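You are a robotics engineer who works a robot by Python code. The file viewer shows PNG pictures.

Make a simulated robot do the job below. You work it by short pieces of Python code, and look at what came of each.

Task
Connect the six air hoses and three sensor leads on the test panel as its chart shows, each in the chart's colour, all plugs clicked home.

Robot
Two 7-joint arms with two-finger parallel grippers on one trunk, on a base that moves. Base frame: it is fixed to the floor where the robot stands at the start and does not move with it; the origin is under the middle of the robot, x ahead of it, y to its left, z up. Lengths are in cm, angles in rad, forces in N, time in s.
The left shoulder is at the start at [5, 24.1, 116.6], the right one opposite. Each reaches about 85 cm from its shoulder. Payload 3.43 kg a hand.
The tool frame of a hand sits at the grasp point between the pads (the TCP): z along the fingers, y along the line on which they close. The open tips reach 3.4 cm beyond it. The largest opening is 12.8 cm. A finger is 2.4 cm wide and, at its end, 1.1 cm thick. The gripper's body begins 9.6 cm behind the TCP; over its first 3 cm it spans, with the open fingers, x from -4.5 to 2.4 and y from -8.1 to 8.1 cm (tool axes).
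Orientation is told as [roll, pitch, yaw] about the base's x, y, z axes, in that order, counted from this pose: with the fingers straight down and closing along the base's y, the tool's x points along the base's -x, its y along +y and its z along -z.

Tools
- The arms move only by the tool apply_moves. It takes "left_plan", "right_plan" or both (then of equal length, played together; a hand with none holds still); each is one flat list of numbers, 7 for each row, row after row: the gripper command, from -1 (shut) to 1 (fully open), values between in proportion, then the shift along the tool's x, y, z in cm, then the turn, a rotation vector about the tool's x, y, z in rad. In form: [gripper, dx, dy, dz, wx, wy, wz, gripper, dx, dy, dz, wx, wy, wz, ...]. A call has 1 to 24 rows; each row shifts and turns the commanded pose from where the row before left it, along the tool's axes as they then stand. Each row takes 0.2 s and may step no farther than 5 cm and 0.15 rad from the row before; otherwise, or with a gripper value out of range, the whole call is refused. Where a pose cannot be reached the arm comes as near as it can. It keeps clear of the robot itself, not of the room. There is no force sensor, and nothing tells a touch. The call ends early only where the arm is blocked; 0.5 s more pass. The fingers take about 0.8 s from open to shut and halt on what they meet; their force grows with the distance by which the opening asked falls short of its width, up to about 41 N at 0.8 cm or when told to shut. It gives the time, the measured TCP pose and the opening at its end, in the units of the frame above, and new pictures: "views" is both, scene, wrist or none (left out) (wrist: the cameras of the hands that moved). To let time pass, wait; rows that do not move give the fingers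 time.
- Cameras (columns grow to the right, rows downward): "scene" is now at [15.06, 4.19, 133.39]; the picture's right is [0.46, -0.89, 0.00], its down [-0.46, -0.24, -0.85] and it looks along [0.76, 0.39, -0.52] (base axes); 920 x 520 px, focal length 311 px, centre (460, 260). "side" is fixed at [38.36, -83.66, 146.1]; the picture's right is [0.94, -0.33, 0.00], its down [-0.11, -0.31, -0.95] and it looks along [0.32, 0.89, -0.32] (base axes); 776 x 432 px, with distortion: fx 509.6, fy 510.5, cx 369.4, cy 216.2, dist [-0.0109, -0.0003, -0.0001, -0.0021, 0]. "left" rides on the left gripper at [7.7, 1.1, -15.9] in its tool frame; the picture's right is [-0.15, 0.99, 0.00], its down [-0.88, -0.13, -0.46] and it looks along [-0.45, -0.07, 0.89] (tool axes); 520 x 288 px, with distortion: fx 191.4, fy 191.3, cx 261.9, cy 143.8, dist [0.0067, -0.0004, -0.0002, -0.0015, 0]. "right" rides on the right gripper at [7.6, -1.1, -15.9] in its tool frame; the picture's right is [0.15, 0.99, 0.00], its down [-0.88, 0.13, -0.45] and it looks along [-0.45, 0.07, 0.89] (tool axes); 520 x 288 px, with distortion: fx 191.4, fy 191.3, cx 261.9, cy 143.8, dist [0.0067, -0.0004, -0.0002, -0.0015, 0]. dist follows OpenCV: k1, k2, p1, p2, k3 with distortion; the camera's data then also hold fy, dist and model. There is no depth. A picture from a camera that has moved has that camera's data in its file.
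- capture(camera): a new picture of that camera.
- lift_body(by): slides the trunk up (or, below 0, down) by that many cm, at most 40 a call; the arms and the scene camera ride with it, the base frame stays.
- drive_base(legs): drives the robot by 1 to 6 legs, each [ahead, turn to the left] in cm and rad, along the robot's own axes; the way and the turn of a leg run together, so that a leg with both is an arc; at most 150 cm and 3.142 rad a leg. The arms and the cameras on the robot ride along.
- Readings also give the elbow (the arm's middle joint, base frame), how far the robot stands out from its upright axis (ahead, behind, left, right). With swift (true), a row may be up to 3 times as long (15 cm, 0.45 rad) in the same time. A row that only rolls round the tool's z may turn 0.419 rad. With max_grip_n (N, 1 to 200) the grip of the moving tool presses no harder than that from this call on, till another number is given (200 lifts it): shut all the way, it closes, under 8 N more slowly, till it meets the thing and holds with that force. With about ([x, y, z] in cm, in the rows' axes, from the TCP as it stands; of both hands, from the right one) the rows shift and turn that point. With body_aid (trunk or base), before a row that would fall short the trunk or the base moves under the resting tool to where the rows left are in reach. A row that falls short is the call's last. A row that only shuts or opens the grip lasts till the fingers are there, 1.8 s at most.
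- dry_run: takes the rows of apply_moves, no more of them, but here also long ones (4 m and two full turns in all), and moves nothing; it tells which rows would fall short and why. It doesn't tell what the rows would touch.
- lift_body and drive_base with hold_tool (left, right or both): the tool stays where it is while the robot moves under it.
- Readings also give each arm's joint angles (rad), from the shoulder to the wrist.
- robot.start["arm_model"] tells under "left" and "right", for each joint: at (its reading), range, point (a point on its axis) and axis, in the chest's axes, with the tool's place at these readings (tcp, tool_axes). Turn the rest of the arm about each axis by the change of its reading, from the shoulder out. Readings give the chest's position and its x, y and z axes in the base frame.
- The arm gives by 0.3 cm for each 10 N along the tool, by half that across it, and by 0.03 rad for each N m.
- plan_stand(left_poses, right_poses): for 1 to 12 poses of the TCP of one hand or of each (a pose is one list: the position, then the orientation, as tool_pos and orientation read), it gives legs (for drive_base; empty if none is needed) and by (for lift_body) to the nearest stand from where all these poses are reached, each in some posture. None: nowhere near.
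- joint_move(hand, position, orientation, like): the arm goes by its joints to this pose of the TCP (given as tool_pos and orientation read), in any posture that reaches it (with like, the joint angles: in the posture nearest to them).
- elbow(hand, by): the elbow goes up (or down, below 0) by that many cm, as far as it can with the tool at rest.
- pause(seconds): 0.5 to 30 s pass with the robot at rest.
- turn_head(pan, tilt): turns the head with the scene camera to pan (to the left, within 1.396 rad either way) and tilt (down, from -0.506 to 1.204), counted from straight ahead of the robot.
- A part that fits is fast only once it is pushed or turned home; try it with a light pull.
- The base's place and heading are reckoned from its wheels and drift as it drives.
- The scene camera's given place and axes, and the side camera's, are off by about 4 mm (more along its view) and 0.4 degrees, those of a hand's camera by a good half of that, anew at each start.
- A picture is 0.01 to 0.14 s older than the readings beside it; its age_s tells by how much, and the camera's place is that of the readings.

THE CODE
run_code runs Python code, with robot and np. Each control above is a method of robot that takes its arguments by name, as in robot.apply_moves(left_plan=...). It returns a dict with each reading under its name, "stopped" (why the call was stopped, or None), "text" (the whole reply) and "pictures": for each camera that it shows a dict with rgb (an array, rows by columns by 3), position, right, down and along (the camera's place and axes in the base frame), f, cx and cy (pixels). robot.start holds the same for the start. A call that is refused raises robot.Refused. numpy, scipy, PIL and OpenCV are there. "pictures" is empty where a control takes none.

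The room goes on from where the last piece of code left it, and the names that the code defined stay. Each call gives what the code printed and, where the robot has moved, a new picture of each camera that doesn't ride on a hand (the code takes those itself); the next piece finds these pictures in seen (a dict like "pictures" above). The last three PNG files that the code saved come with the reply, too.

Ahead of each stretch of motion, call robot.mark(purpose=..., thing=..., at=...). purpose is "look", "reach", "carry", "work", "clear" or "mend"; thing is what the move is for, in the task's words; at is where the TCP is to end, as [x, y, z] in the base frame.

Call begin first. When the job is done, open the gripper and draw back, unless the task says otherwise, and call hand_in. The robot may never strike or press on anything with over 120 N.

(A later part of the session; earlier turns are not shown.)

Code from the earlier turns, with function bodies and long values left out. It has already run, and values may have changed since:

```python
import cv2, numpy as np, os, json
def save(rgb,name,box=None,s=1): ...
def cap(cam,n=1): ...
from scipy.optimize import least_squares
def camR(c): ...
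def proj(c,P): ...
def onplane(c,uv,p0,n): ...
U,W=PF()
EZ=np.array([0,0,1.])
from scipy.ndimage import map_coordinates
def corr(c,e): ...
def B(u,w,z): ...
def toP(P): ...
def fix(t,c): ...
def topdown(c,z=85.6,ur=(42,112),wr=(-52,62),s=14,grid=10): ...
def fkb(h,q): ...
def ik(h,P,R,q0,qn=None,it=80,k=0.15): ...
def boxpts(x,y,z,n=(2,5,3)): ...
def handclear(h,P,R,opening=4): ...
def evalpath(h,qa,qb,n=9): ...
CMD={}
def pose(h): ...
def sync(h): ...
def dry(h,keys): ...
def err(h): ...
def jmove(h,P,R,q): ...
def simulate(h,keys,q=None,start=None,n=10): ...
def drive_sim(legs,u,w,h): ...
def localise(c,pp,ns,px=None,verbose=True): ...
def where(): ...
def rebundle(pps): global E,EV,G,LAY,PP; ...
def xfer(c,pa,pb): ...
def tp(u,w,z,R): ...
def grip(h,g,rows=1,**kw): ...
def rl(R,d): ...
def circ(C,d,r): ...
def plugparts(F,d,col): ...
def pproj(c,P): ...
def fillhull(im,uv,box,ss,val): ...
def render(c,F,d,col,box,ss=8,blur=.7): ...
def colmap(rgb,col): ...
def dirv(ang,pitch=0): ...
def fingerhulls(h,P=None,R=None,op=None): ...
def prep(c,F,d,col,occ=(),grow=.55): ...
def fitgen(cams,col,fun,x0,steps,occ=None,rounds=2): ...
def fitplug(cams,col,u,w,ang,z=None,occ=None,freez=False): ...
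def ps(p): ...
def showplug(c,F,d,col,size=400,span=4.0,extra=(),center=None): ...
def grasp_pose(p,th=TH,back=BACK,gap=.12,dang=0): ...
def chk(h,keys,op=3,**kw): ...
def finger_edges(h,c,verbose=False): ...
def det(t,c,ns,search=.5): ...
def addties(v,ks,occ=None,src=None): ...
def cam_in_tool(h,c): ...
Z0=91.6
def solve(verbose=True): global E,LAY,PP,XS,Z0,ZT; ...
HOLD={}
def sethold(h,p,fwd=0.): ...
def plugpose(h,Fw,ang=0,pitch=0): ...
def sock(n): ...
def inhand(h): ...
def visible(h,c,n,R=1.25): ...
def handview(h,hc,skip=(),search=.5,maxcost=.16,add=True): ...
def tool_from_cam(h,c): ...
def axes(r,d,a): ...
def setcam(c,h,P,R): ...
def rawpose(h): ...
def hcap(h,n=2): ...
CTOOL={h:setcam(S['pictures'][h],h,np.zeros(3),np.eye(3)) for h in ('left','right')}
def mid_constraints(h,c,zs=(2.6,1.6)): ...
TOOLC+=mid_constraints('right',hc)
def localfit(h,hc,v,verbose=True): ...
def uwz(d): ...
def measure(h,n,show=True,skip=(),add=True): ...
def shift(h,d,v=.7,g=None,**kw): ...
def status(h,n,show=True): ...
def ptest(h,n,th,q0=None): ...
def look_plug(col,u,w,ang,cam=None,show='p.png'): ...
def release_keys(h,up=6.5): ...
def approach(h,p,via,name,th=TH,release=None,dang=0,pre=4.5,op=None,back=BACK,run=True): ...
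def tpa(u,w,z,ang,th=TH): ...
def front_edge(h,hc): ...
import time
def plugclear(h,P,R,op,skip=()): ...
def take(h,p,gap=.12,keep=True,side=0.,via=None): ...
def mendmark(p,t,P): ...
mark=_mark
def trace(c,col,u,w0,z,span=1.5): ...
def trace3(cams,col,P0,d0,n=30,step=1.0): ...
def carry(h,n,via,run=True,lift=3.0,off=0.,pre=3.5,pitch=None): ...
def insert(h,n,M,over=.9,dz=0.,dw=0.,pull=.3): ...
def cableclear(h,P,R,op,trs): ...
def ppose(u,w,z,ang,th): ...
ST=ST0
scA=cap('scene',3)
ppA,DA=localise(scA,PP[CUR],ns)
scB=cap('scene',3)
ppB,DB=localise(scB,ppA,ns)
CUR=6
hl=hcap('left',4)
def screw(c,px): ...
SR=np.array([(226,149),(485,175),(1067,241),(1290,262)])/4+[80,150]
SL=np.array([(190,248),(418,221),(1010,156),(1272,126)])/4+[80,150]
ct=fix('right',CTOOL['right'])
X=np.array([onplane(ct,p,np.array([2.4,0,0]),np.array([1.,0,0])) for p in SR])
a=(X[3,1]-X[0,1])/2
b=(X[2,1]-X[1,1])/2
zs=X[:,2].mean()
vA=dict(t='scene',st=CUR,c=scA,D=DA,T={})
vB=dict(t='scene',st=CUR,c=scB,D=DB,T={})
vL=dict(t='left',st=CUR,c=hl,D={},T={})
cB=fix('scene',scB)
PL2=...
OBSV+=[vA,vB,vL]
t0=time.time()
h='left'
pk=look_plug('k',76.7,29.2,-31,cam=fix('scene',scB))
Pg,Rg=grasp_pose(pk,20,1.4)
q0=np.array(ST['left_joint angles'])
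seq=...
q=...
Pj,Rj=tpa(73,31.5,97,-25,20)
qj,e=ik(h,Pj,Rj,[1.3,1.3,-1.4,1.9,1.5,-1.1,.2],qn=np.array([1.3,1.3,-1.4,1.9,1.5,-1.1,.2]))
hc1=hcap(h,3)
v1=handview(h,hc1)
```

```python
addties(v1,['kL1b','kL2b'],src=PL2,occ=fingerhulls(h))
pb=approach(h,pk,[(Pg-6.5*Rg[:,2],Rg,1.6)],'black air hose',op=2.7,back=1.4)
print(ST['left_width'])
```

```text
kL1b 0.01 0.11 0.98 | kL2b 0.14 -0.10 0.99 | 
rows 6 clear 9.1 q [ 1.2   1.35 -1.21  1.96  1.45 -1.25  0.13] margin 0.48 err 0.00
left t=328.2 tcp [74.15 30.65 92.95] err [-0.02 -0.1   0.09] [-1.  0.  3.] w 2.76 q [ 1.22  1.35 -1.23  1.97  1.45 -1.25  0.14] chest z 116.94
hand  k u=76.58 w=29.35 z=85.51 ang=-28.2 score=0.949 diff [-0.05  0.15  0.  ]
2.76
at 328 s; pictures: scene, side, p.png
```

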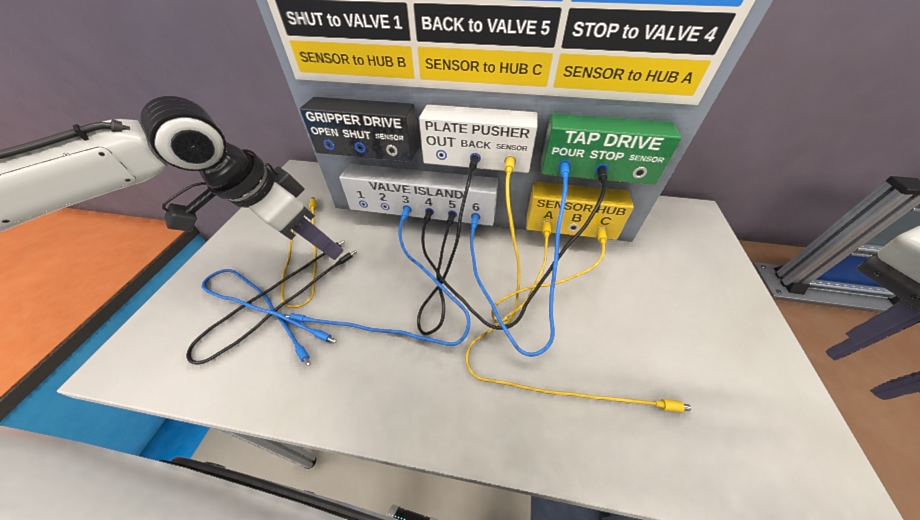

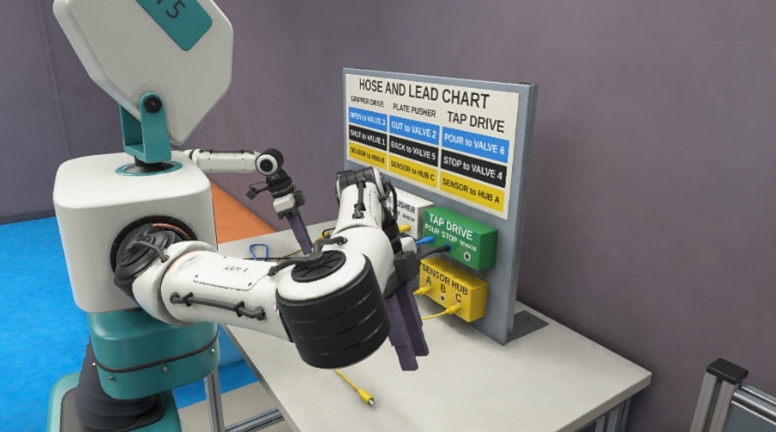

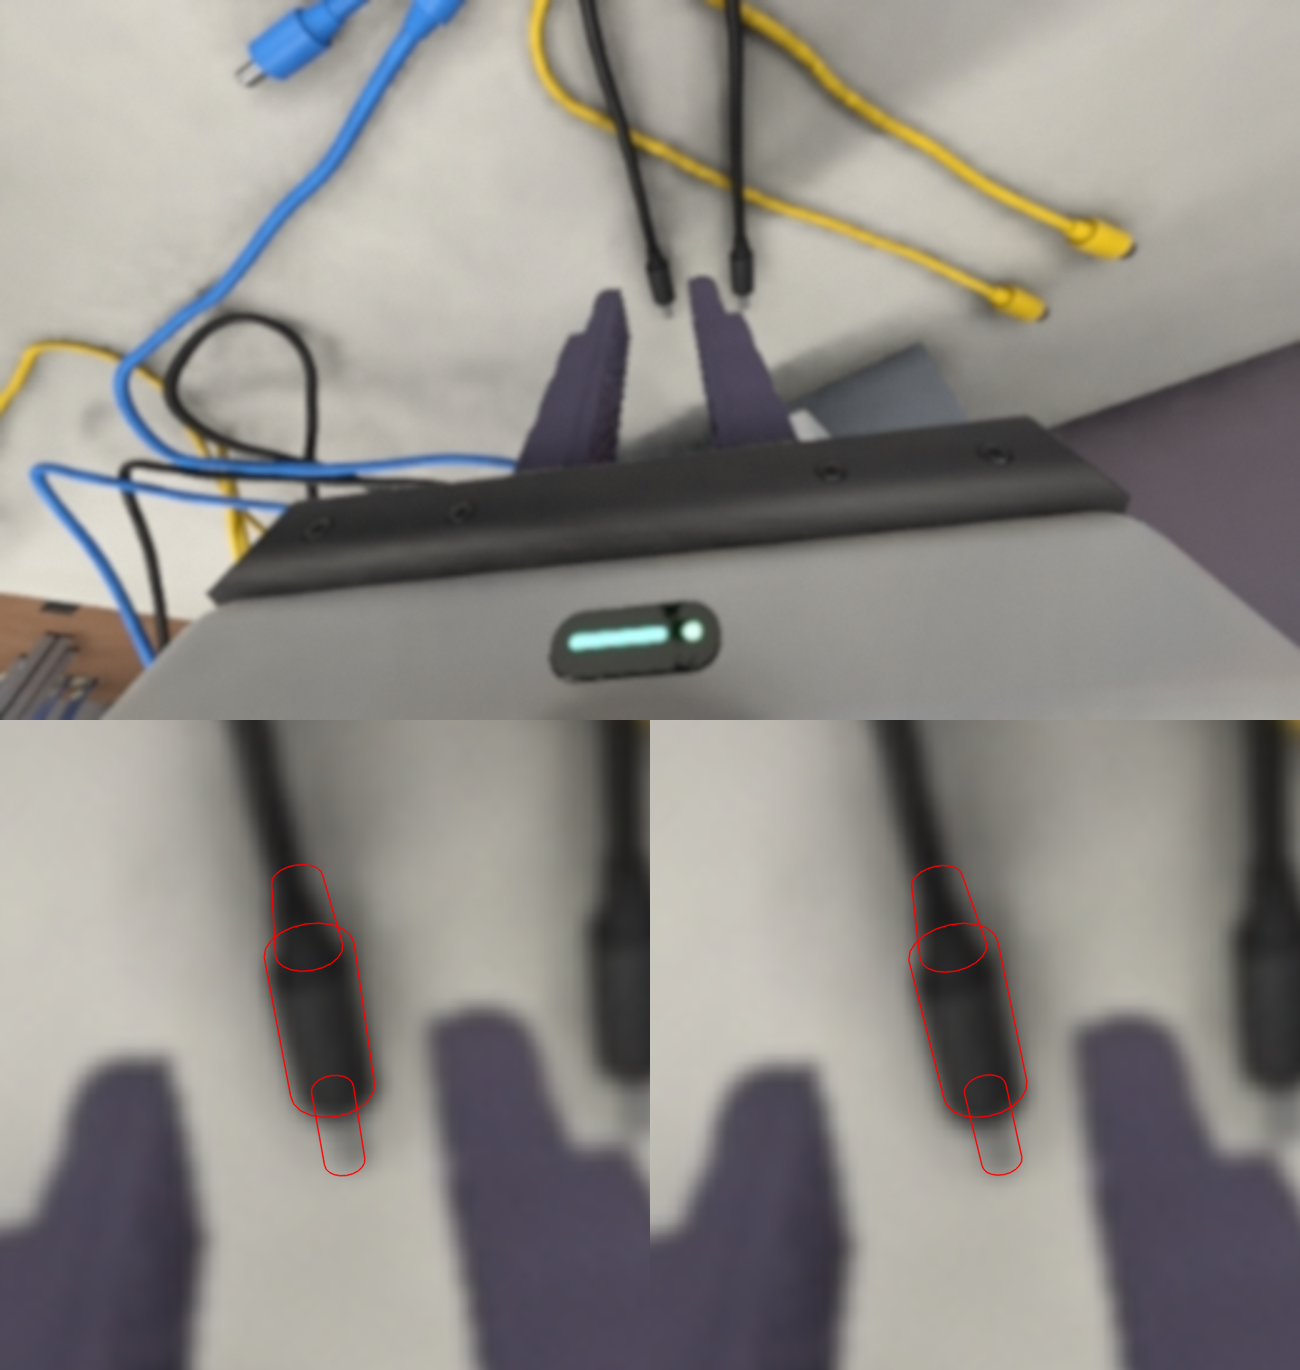

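```python
hc=pb['hc'];fe=finger_edges(h,hc,True);mc=mid_constraints(h,hc)
print([ (t[3].tolist(),t[4].tolist(),t[5]) for t in TOOLC if t[0]=='right'])
for px,A,ln,dd in fe:
    if abs(dd)<2.5: TOOLC.append((h,CTOOL[h],px,A,ln,.8 if ln[1] else 2.0))
TOOLC+=mc
solve()
pk=fitplug([fix('scene',scB)],'k',76.7,29.2,-31);p2=fitplug([fix(h,hc)],'k',76.7,29.2,-31,occ=[fingerhulls(h)]);print(ps(pk),ps(p2))
sync_=CMD[h]
pb=dict(pk,th=20,dang=0,back=1.4,name='black air hose');pb['F']=(pk['F']*2+p2['F']+p2['d']*.15)/3;pb['ang']=-30;pb['d']=dirv(-30)
ok=take(h,pb);print(ok)
```

```text
[ 1.2  -1.88  3.4 ] -0.25
[-1.2  -1.38  1.5 ] -1.08
[-1.2  -1.38 -1.  ] -1.12
[-1.2  -1.38 -3.  ] -1.43
[-1.2  -1.38 -2.6 ] -1.29
[-1.2  -1.38 -3.2 ] -1.12
[1.2  1.88 3.4 ] -0.09
[-1.2   1.38  1.5 ] -0.37
[-1.2   1.38 -1.  ] -0.26
[-1.2   1.38 -3.  ] -0.38
[-1.2   1.38 -2.6 ] -0.37
[-1.2   1.38 -3.2 ] -0.45
mid 2.6 [ 0.29 -0.04] span 47.08159691467472 48.399929655555596
mid 1.6 [ 0.93 -0.13] span 50.9004259391325 50.69014182996727
[([1.2, -1.945, 3.4], [0.0, 1.0, 0.0], 0.8), ([-1.2, -1.445, 1.5], [0.0, 0.0, 1.0], 2.0), ([-1.2, -1.445, -1.0], [0.0, 0.0, 1.0], 2.0), ([-1.2, -1.445, -3.0], [0.0, 0.0, 1.0], 2.0), ([-1.2, -1.445, -2.6], [0.0, 0.0, 1.0], 2.0), ([-1.2, -1.445, -3.2], [0.0, 0.0, 1.0], 2.0), ([1.2, 1.945, 3.4], [0.0, 1.0, 0.0], 0.8), ([-1.2, 1.445, 1.5], [0.0, 0.0, 1.0], 2.0), ([-1.2, 1.445, -1.0], [0.0, 0.0, 1.0], 2.0), ([-1.2, 1.445, -3.0], [0.0, 0.0, 1.0], 2.0), ([-1.2, 1.445, -2.6], [0.0, 0.0, 1.0], 2.0), ([-1.2, 1.445, -3.2], [0.0, 0.0, 1.0], 2.0), ([1.2, 0.0, 2.6], [0.0, 0.0, 1.0], 0.35), ([1.2, 0.0, 1.6], [0.0, 0.0, 1.0], 0.35)]
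Z0 91.45(0.07) ZT 84.89(0.07) panel [83.153, 25.4299, 0.2383] [0.07, 0.069, 0.0016]
[[ 0.1  -0.15  0.26  4.06 -2.59  2.13]
 [ 0.11  0.36  0.61 -3.27 -2.76 -3.04]
 [-0.09  0.28 -0.15 -2.92 -2.97 -0.25]
 [-0.26 -0.02 -0.29 -5.27  2.7  -1.05]]
rms/sigma [0.5, 0.7, 0.5, 0.4, 0.5, 0.5, 0.4, 0.6, 0.6, 0.4, 0.8, 0.2, 0.1, 0.3, 0.1, 0.1, 0.2, 0.2, 0.4, 0.4, 0.4, 0.3, 0.3, 0.7, 0.5, 0.5, 0.3, 0.3] [-0.2  0.2 -0.6  0.1  0.1  0.   0.  -0.6 -0.8 -0.8 -0.8 -0.9  0.3  1.2 -0.   0.1  0.2  0.3 -0.2 -0.1  0.   0.1 -0.4  0.6  0.7  0.8  0.7  0.7 -0.2 -0.1 -0.
 -0.1 -0.1 -0.1 -0.  -1.9]
scene [ 0.03 -0.01  0.    0.11  0.29 -0.25]
left [ 0.01  0.01  0.01 -0.29  0.01  0.49]
left [ 0.02  0.02 -0.03 -0.58  0.3   0.06]
k u=76.69 w=29.25 z=85.49 ang=-31.1 score=0.920 k u=76.60 w=29.32 z=85.49 ang=-28.0 score=0.948
height error before closing -0.01
left t=330.5 tcp [75.44 29.96 88.68] err [-0.09  0.03  0.07] [-0.  2.  3.] w 1.12 q [ 1.15  1.29 -1.27  1.9   1.37 -1.16  0.17] chest z 116.94
hold [-1.36  0.    3.83] front edge 0.13 height error 0.02
True
at 330 s; pictures: scene, side, g.png
```

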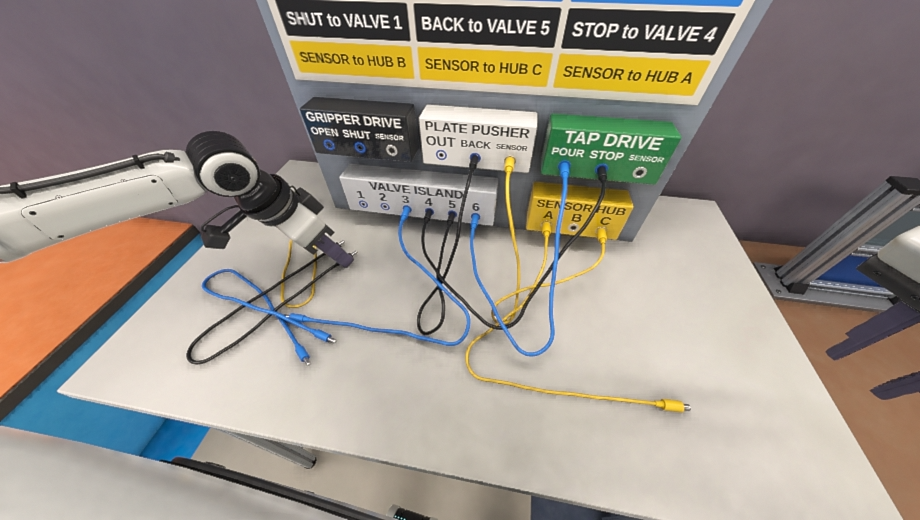

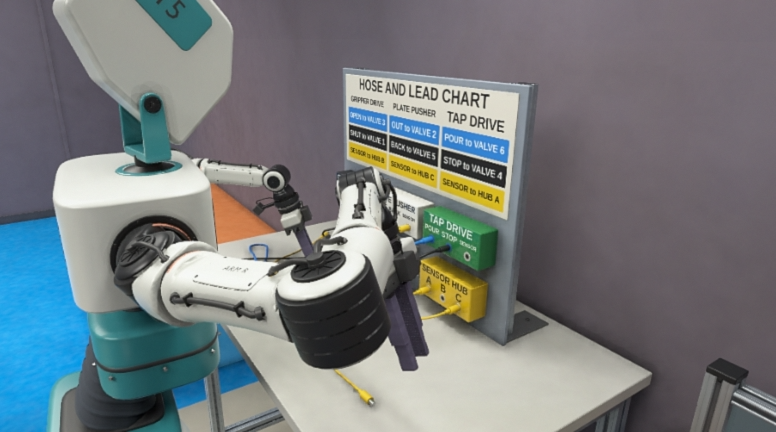

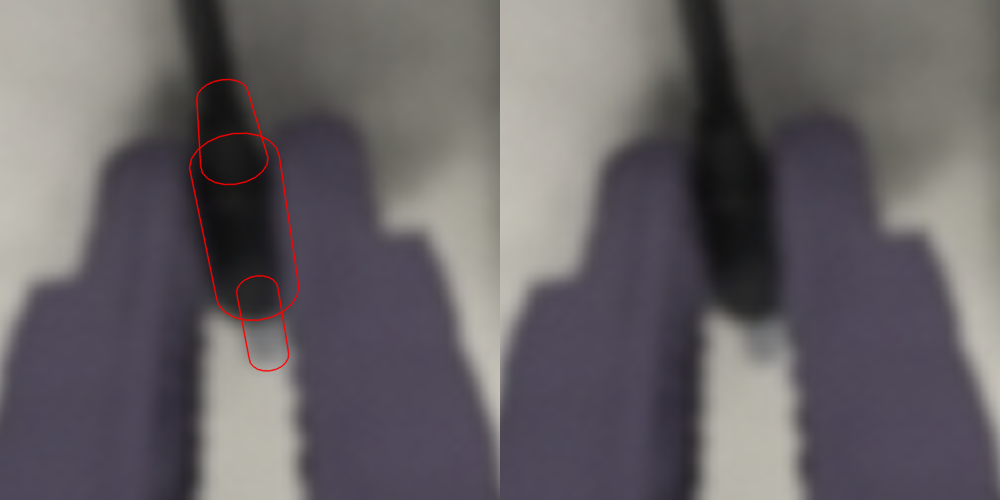

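```python
M=carry(h,'V1',[(78.5,28.2,91,-12,2.5)],lift=2.0,pre=2.5)
sc=cap('scene',2);csc=fix('scene',sc);save(topdown(csc,ur=(42,100),wr=(0,62),s=22,grid=5),'top.png')
```

```text
plugs (6.7, 'V3') at the end (6.4, 'V3')
rows 8 clear 2.8 q [ 1.3   1.05 -1.23  1.77  1.22 -1.45  0.77] margin 0.54 err 0.00
left t=332.5 tcp [81.39 27.99 94.41] err [-0.03 -0.01 -0.17] [ 0. -1.  1.] w 1.12 q [ 1.36  1.05 -1.29  1.78  1.24 -1.43  0.78] chest z 116.55

NO SOCKETS
tip-socket [-1.   -0.02 -0.18] dir [ 1. -0.  0.] | by readings [-1.   -0.02 -0.18] | by cmd [-1. -0.  0.]
at 333 s; pictures: scene, side, m.png, top.png
```

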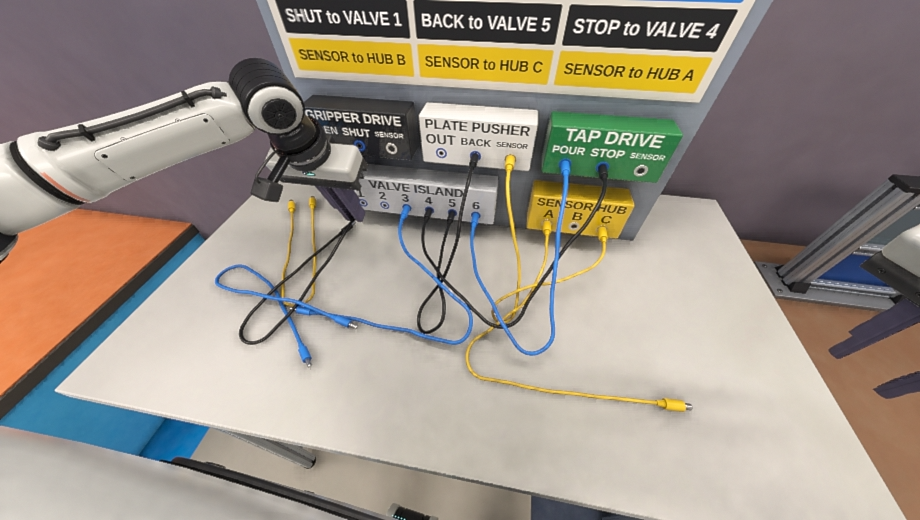

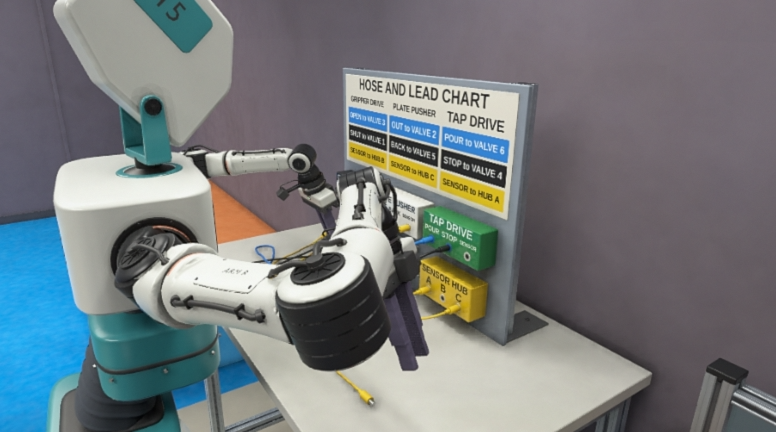

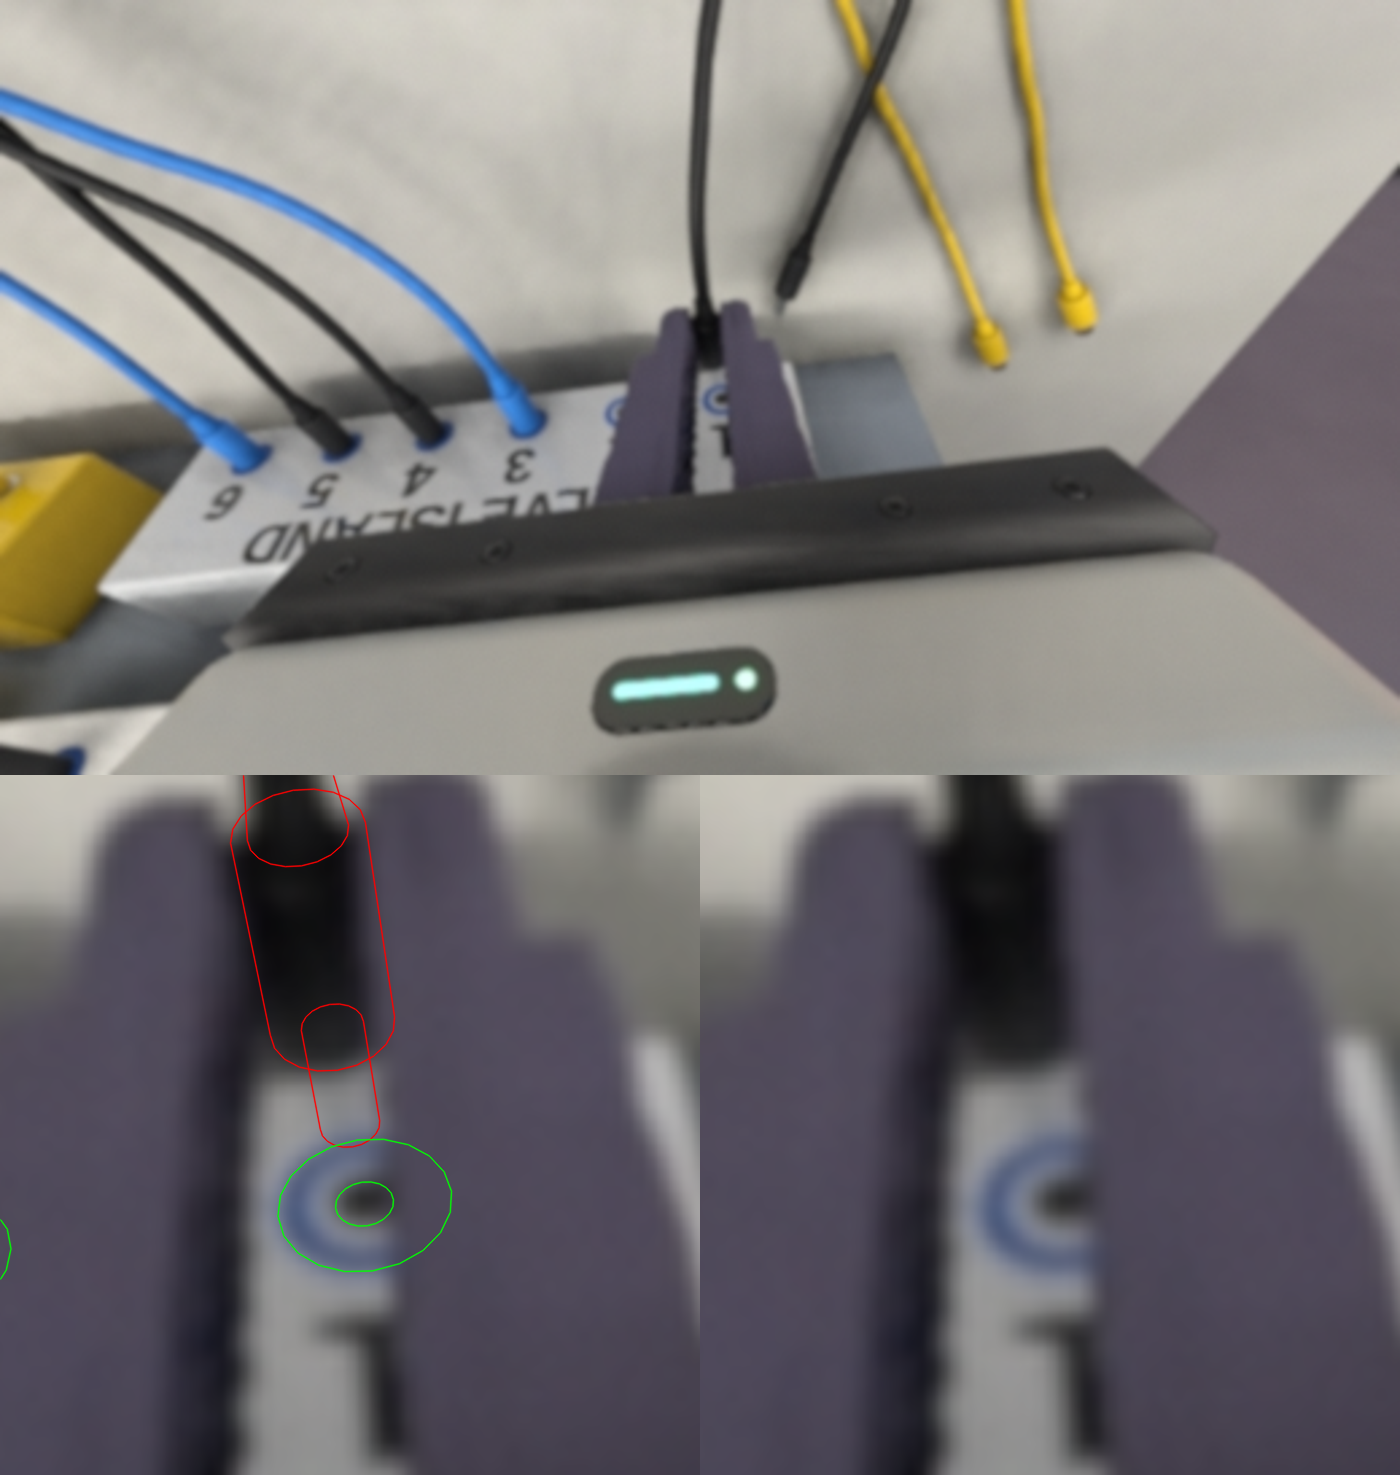

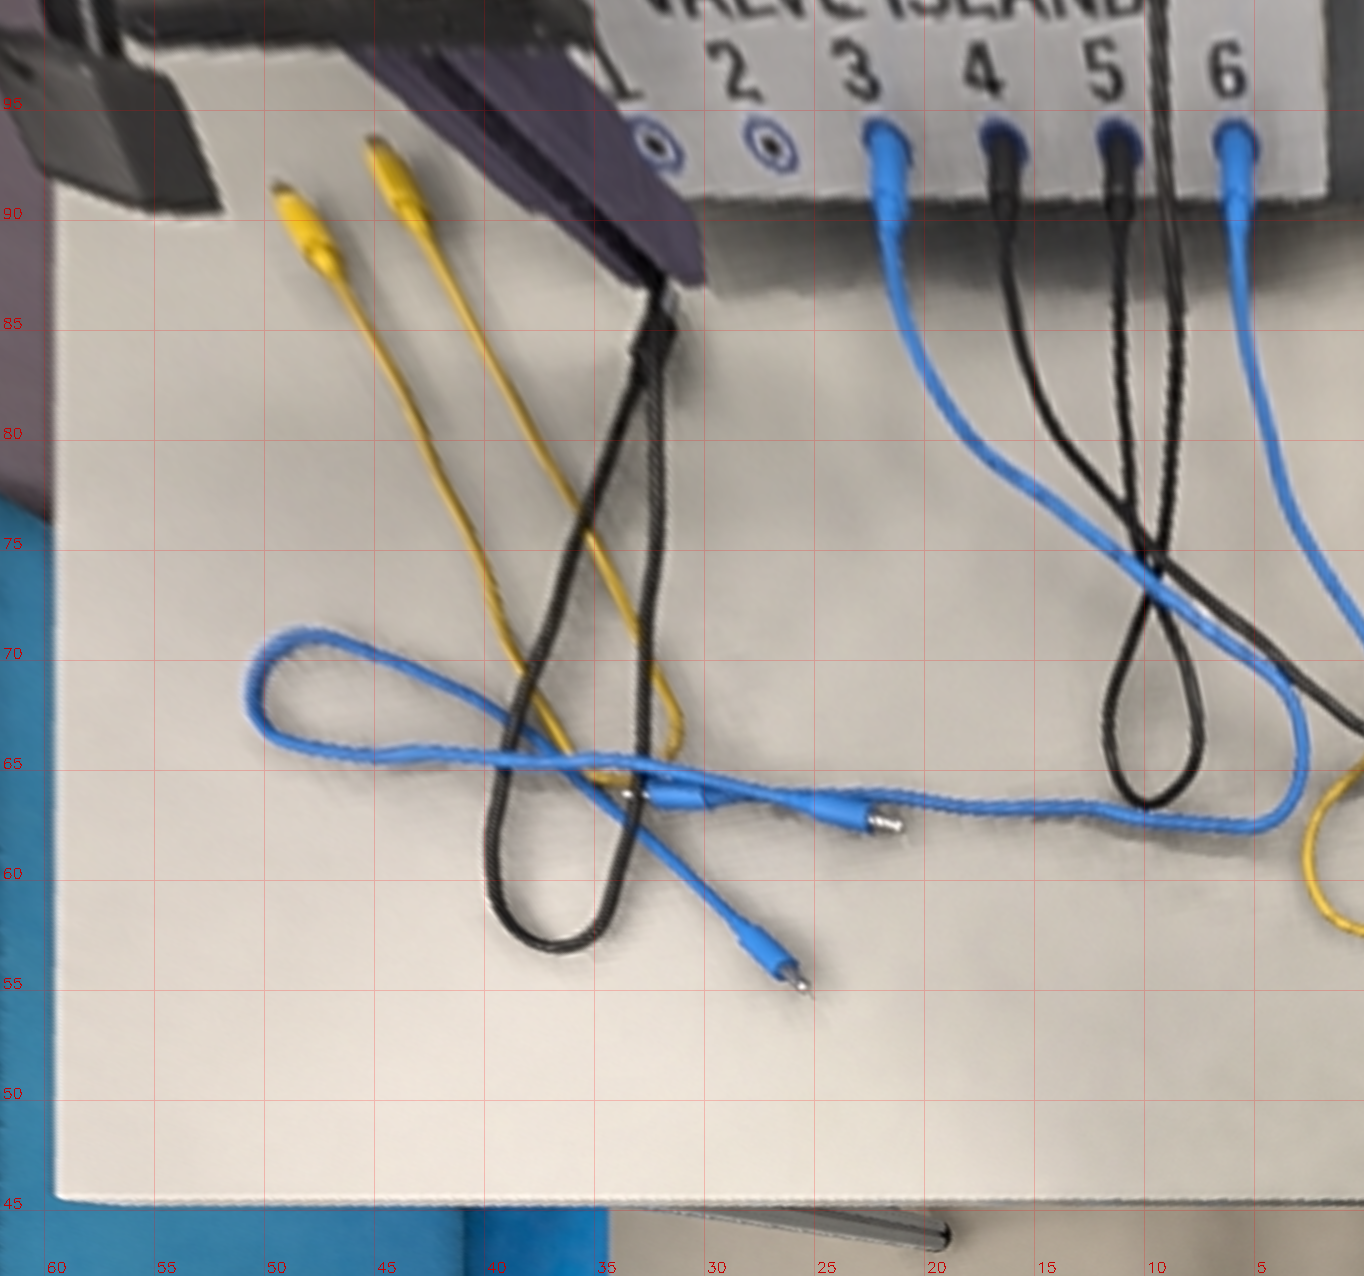

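```python
def visP(h,c,X,R=1.3):
    c=dict(c);c['_R']=camR(c)
    if ((X-c['position'])@c['_R'])[2]<3: return False
    uv=pproj(c,np.vstack([circ(X,U,R),X]));H,Wd=c['rgb'].shape[:2]
    if uv.min()<4 or uv[:,0].max()>Wd-4 or uv[:,1].max()>H-4: return False
    P,Rr=pose(h);m=np.zeros((H,Wd),np.uint8);box=np.array([0,0,Wd,H])
    for o in fingerhulls(h)+[P+boxpts((-2.45,2.5),(-6.5,6.5),(-13.5,-9.55),(2,2,2))@Rr.T]: fillhull(m,pproj(c,o),box,1,1)
    return not m[uv[:,1].astype(int),uv[:,0].astype(int)].any()
def rect(c,X,r,s=20):
    t=np.arange(-int(r*s),int(r*s)+1)/s;a,b=np.meshgrid(t,t);uv=proj(c,X+a.reshape(-1,1)*W+b.reshape(-1,1)*EZ)
    return map_coordinates(c['rgb'].astype(np.float32).mean(-1),[uv[:,1]-.5,uv[:,0]-.5],order=3,mode='nearest').reshape(a.shape).astype(np.float32)
def facepts():
    o=[(w,Z0+dz) for dz in(2.1,4.4) for w in list(np.arange(5,29,2.3))+list(np.arange(-18.5,-8,2.5))]
    o+=[(w+k,Z0+12.5+dz) for dz in(2.3,4.7) for w in(25.5,5.5,-14.5) for k in(-5.7,-3,0,3,5.7)]
    return [B(86.5,w,z) for w,z in o]
REF={}
def setref(h,c): REF[h]=[(X,rect(c,X,1.0)) for X in facepts() if visP(h,c,X)];REF[h]=[(X,t) for X,t in REF[h] if t.std()>9]
def trackfit(h,hc):
    c0=fix(h,hc);c0['_R']=camR(c0);Xs=[];Ys=[]
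    for X,t in REF[h]:
        if not visP(h,c0,X): continue
        m=cv2.matchTemplate(rect(c0,X,1.6),t,cv2.TM_CCOEFF_NORMED);j,i=np.unravel_index(m.argmax(),m.shape)
        if m[j,i]<.88 or min(i,j)<1 or max(i,j)>m.shape[0]-2: continue
        sub=lambda a,b,c_:.5*(a-c_)/(a-2*b+c_)
        di=i+sub(*m[j,i-1:i+2])-12;dj=j+sub(*m[j-1:j+2,i])-12;Xs.append(X);Ys.append(proj(c0,X+W*di/20+EZ*dj/20))
    if len(Xs)<2: print('NO TRACK');return (c0,*pose(h))
    Xs=np.array(Xs);Ys=np.array(Ys)
    def cc(e):
        c=corr(c0,e);c['_R']=camR(c);return c
    f=lambda e:np.r_[((pproj(cc(e),Xs)-Ys)/.15).ravel(),e/[.13,.13,.13,.003,.003,.003]]
    o=least_squares(f,np.zeros(6),loss='soft_l1');c=cc(o.x);print('tracked',len(Xs),'median px %.2f'%(np.median(np.abs(f(o.x)[:-6]))*.15),end=' ')
    ct=fix(h,CTOOL[h]);R=camR(c)@camR(ct).T;return c,c['position']-R@ct['position'],R
def status(h,n,show=True):
    hc=hcap(h);v=handview(h,hc,add=False,skip=(n,));H=HOLD[h];c,P,R=localfit(h,hc,v,False) if len(v['D'])>=3 else trackfit(h,hc)
    F=P+R@H['F'];Fc=CMD[h][0]+CMD[h][1]@H['F']
    print('F-socket seen',uwz(F-sock(n)),'read',uwz(inhand(h)[0]-sock(n)),'cmd',uwz(Fc-sock(n)),'rot err',(err(h)[1]*1000).round())
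    im=np.hstack([showplug(c,F,R@H['d'],H['col'],600,3.5,[circ(sock(n),U,r) for r in (.3,.9)],center=F),showplug(c,F+1e3*W,U,H['col'],600,3.5,center=F)])
    return dict(c=c,F=F,im=im,hc=hc,e=uwz(F-sock(n)))
_insert=insert
def insert(h,n,M,**kw):
    setref(h,M['c']);print('ref patches',len(REF[h]));return _insert(h,n,M,**kw)
ok=insert(h,'V1',M,dz=-.06)
hc=hcap(h);save(hc['rgb'],'h.png',s=2.5)
sc=cap('scene',2);csc=fix('scene',sc);save(topdown(csc,ur=(42,100),wr=(0,62),s=22,grid=5),'top.png')
```

```text
ref patches 5

tracked 5 median px 0.04 F-socket seen [ 0.15  0.06 -0.2 ] read [ 0.2   0.02 -0.09] cmd [0.9  0.02 0.12] rot err [-2. 20.  2.]

tracked 5 median px 0.02 F-socket seen [ 0.14  0.07 -0.19] read [ 0.1   0.01 -0.04] cmd [-0.15  0.02  0.12] rot err [-2. -3.  2.]
V1 HOME AND HOLDS width 1.12
at 336 s; pictures: scene, side, i.png, h.png, top.png
```

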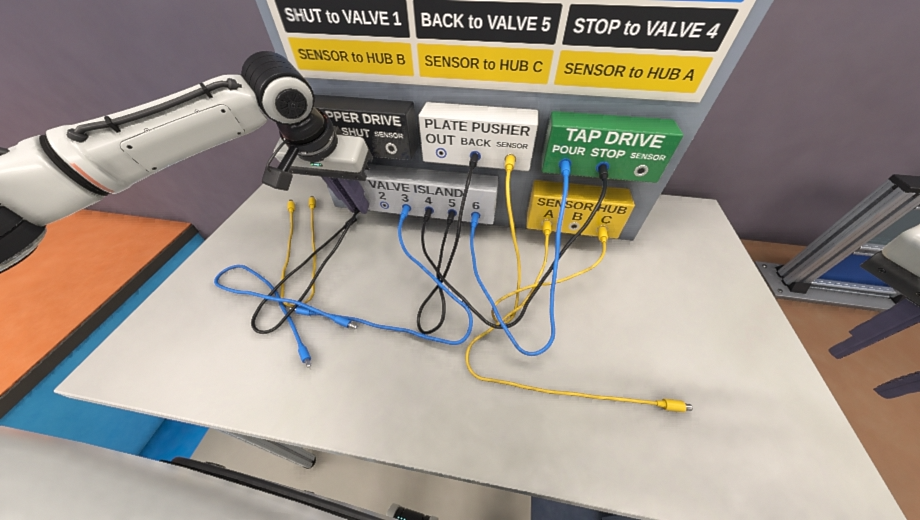

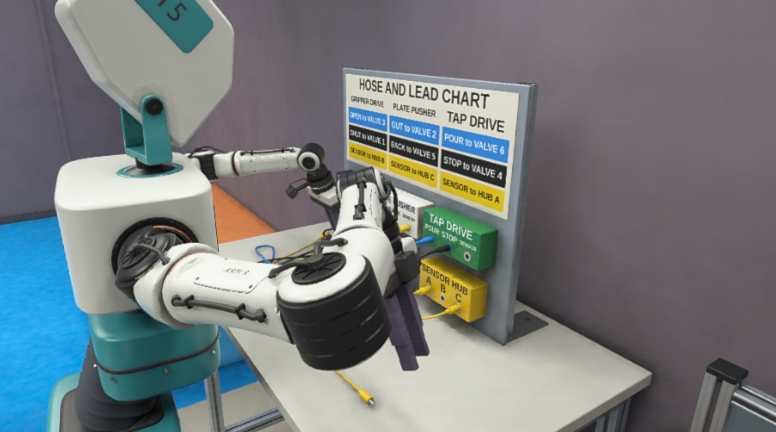

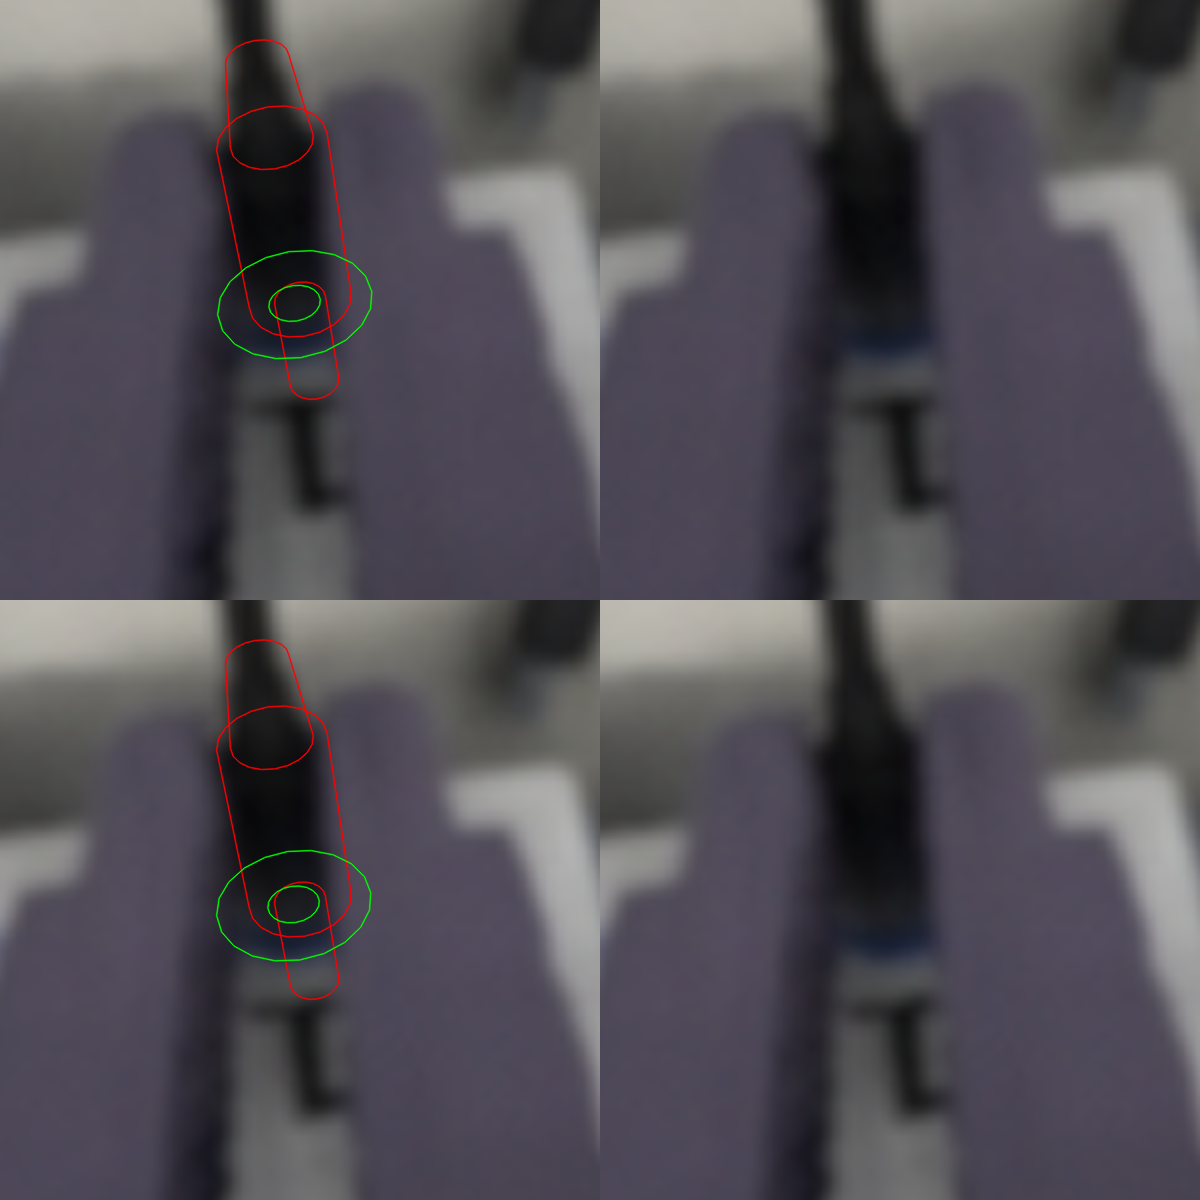

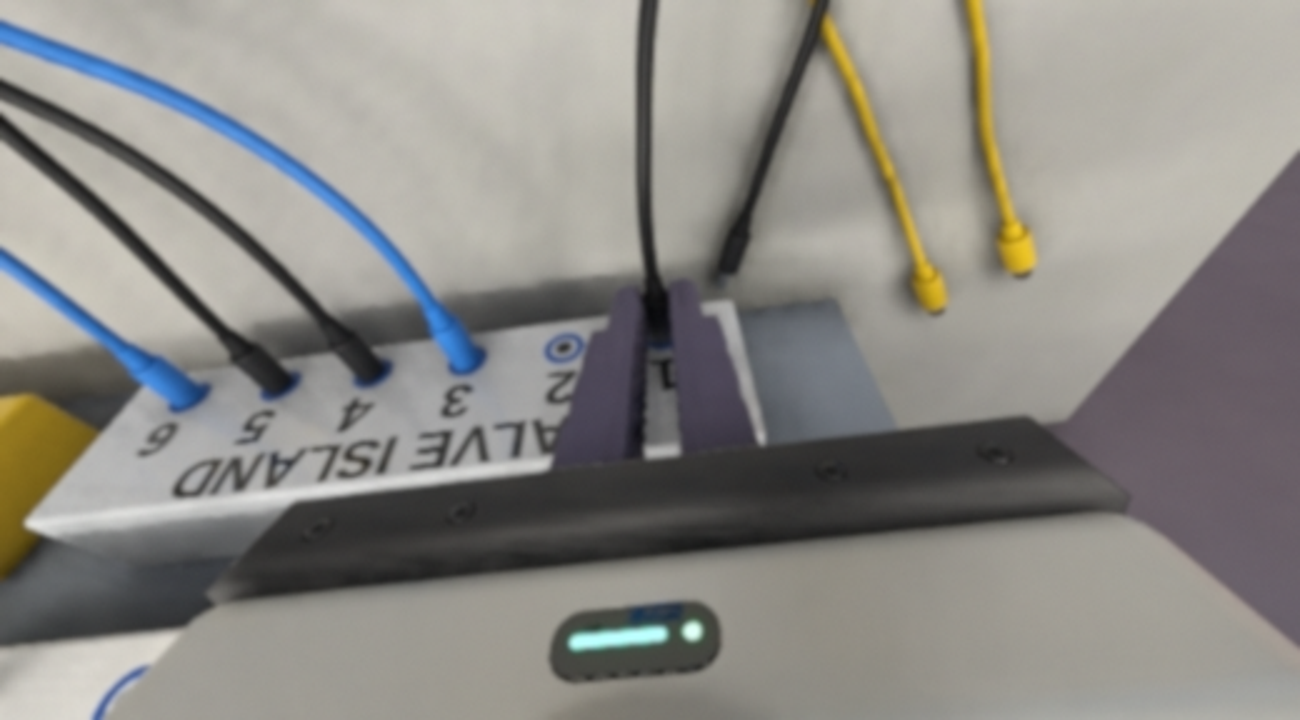

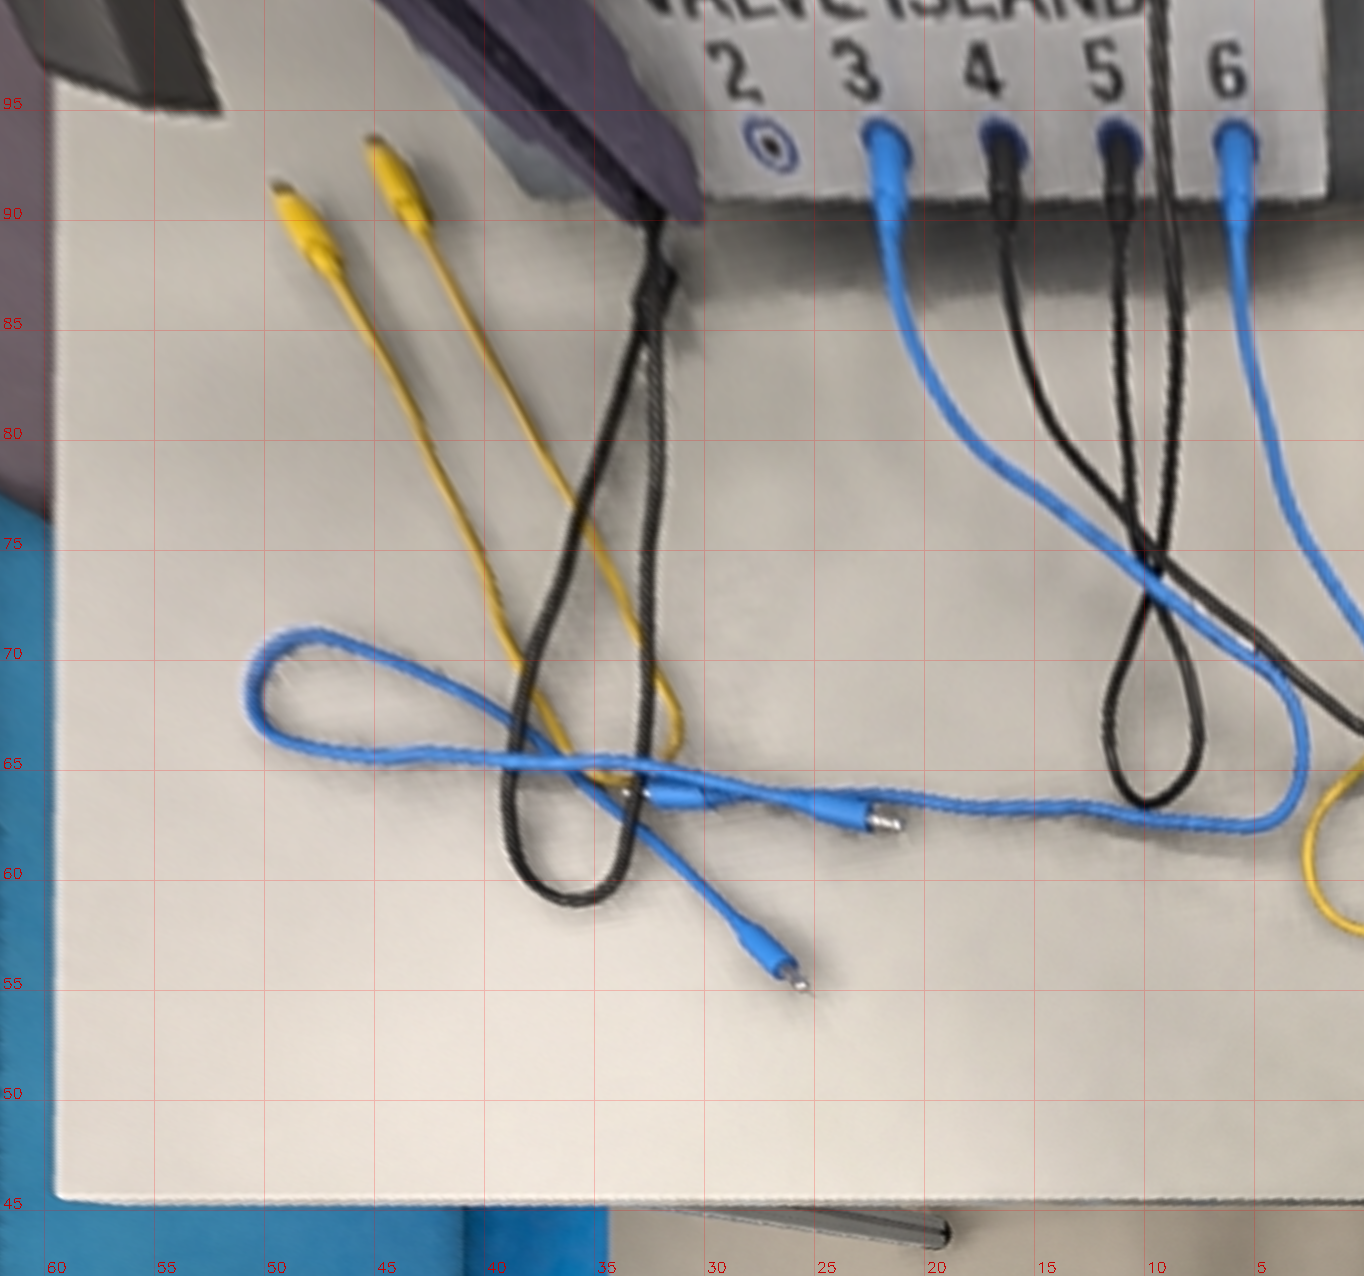

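```python
ch=fix(h,hc);pk=fitplug([ch],'k',86.6,32.3,-20,occ=[fingerhulls(h)]);print(ps(pk))
save(np.hstack([showplug(c,pk['F'],pk['d'],'k',600,5) for c in (ch,csc)]),'p.png')
for th in (25,30,35):
  for dang in (0,-8,-16):
    P,R=grasp_pose(pk,th,1.3,dang=dang);print(th,dang,'clear %.2f %.2f'%(handclear(h,P,R,2.5),handclear(h,P-R[:,2]*4,R,2.5)),plugclear(h,P,R,2.5),plugclear(h,P-R[:,2]*4,R,2.5))
```

```text
k u=86.92 w=32.07 z=85.49 ang=-18.7 score=0.920
25 0 clear 0.89 1.00 (0.9, 'V1') (1.4, 'V1')
25 -8 clear 1.13 1.27 (1.2, 'V1') (1.7, 'V1')
25 -16 clear 0.96 1.42 (1.6, 'V1') (2.1, 'V1')
30 0 clear 1.10 1.34 (1.0, 'V1') (1.5, 'V1')
30 -8 clear 1.34 1.59 (1.4, 'V1') (1.9, 'V1')
30 -16 clear 1.57 1.81 (1.8, 'V1') (2.4, 'V1')
35 0 clear 1.33 1.67 (1.2, 'V1') (1.6, 'V1')
35 -8 clear 1.58 1.91 (1.6, 'V1') (2.1, 'V1')
35 -16 clear 1.79 2.09 (2.1, 'V1') (2.7, 'V1')
at 336 s; pictures: p.png
```

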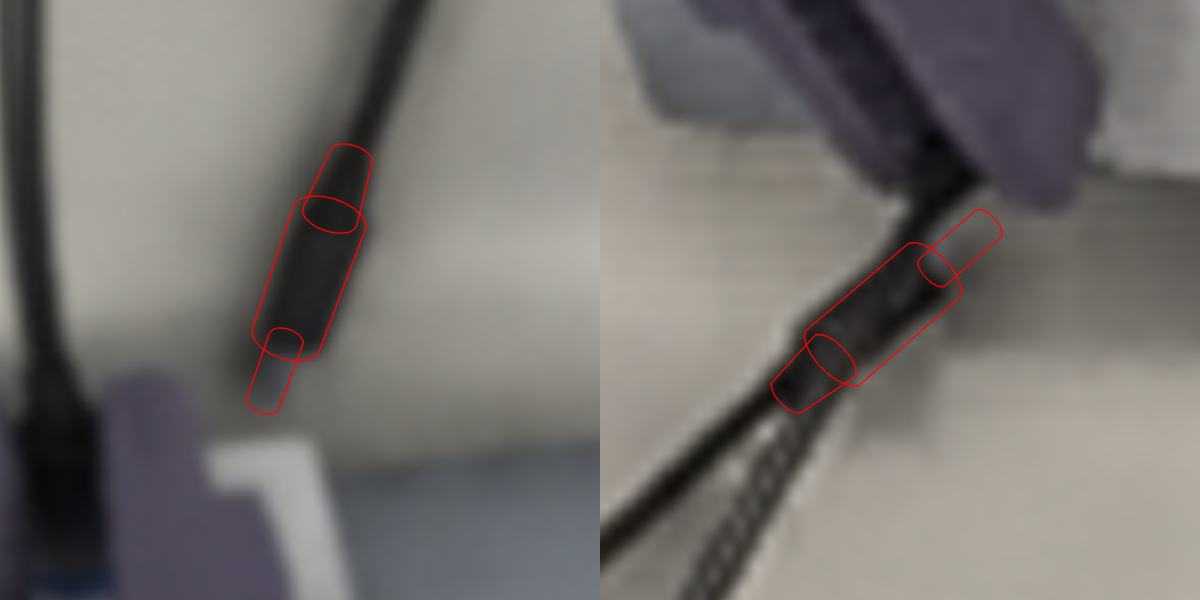

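```python
pk.update(u=86.75,w=32.2);pk['F']=B(86.75,32.2,pk['z'])+pk['d']*1.2
pb=approach(h,pk,[tpa(81.3,33.6,95.5,-18,28)],'black air hose',th=30,release='black air hose',dang=-6,op=2.5,back=1.3,pre=4)
```

```text
rows 9 clear 0.7 q [ 1.22  1.27 -1.27  1.69  1.43 -1.02  0.06] margin 0.44 err 0.00
left t=338.9 tcp [83.29 33.89 92.08] err [-0.01  0.11  0.06] [-2. -4. -7.] w 2.52 q [ 1.22  1.26 -1.26  1.68  1.43 -1.03  0.06] chest z 116.46
hand  k u=87.15 w=32.05 z=85.49 ang=-18.3 score=0.877 diff [ 0.41 -0.15  0.  ]
at 339 s; pictures: scene, side, p.png
```

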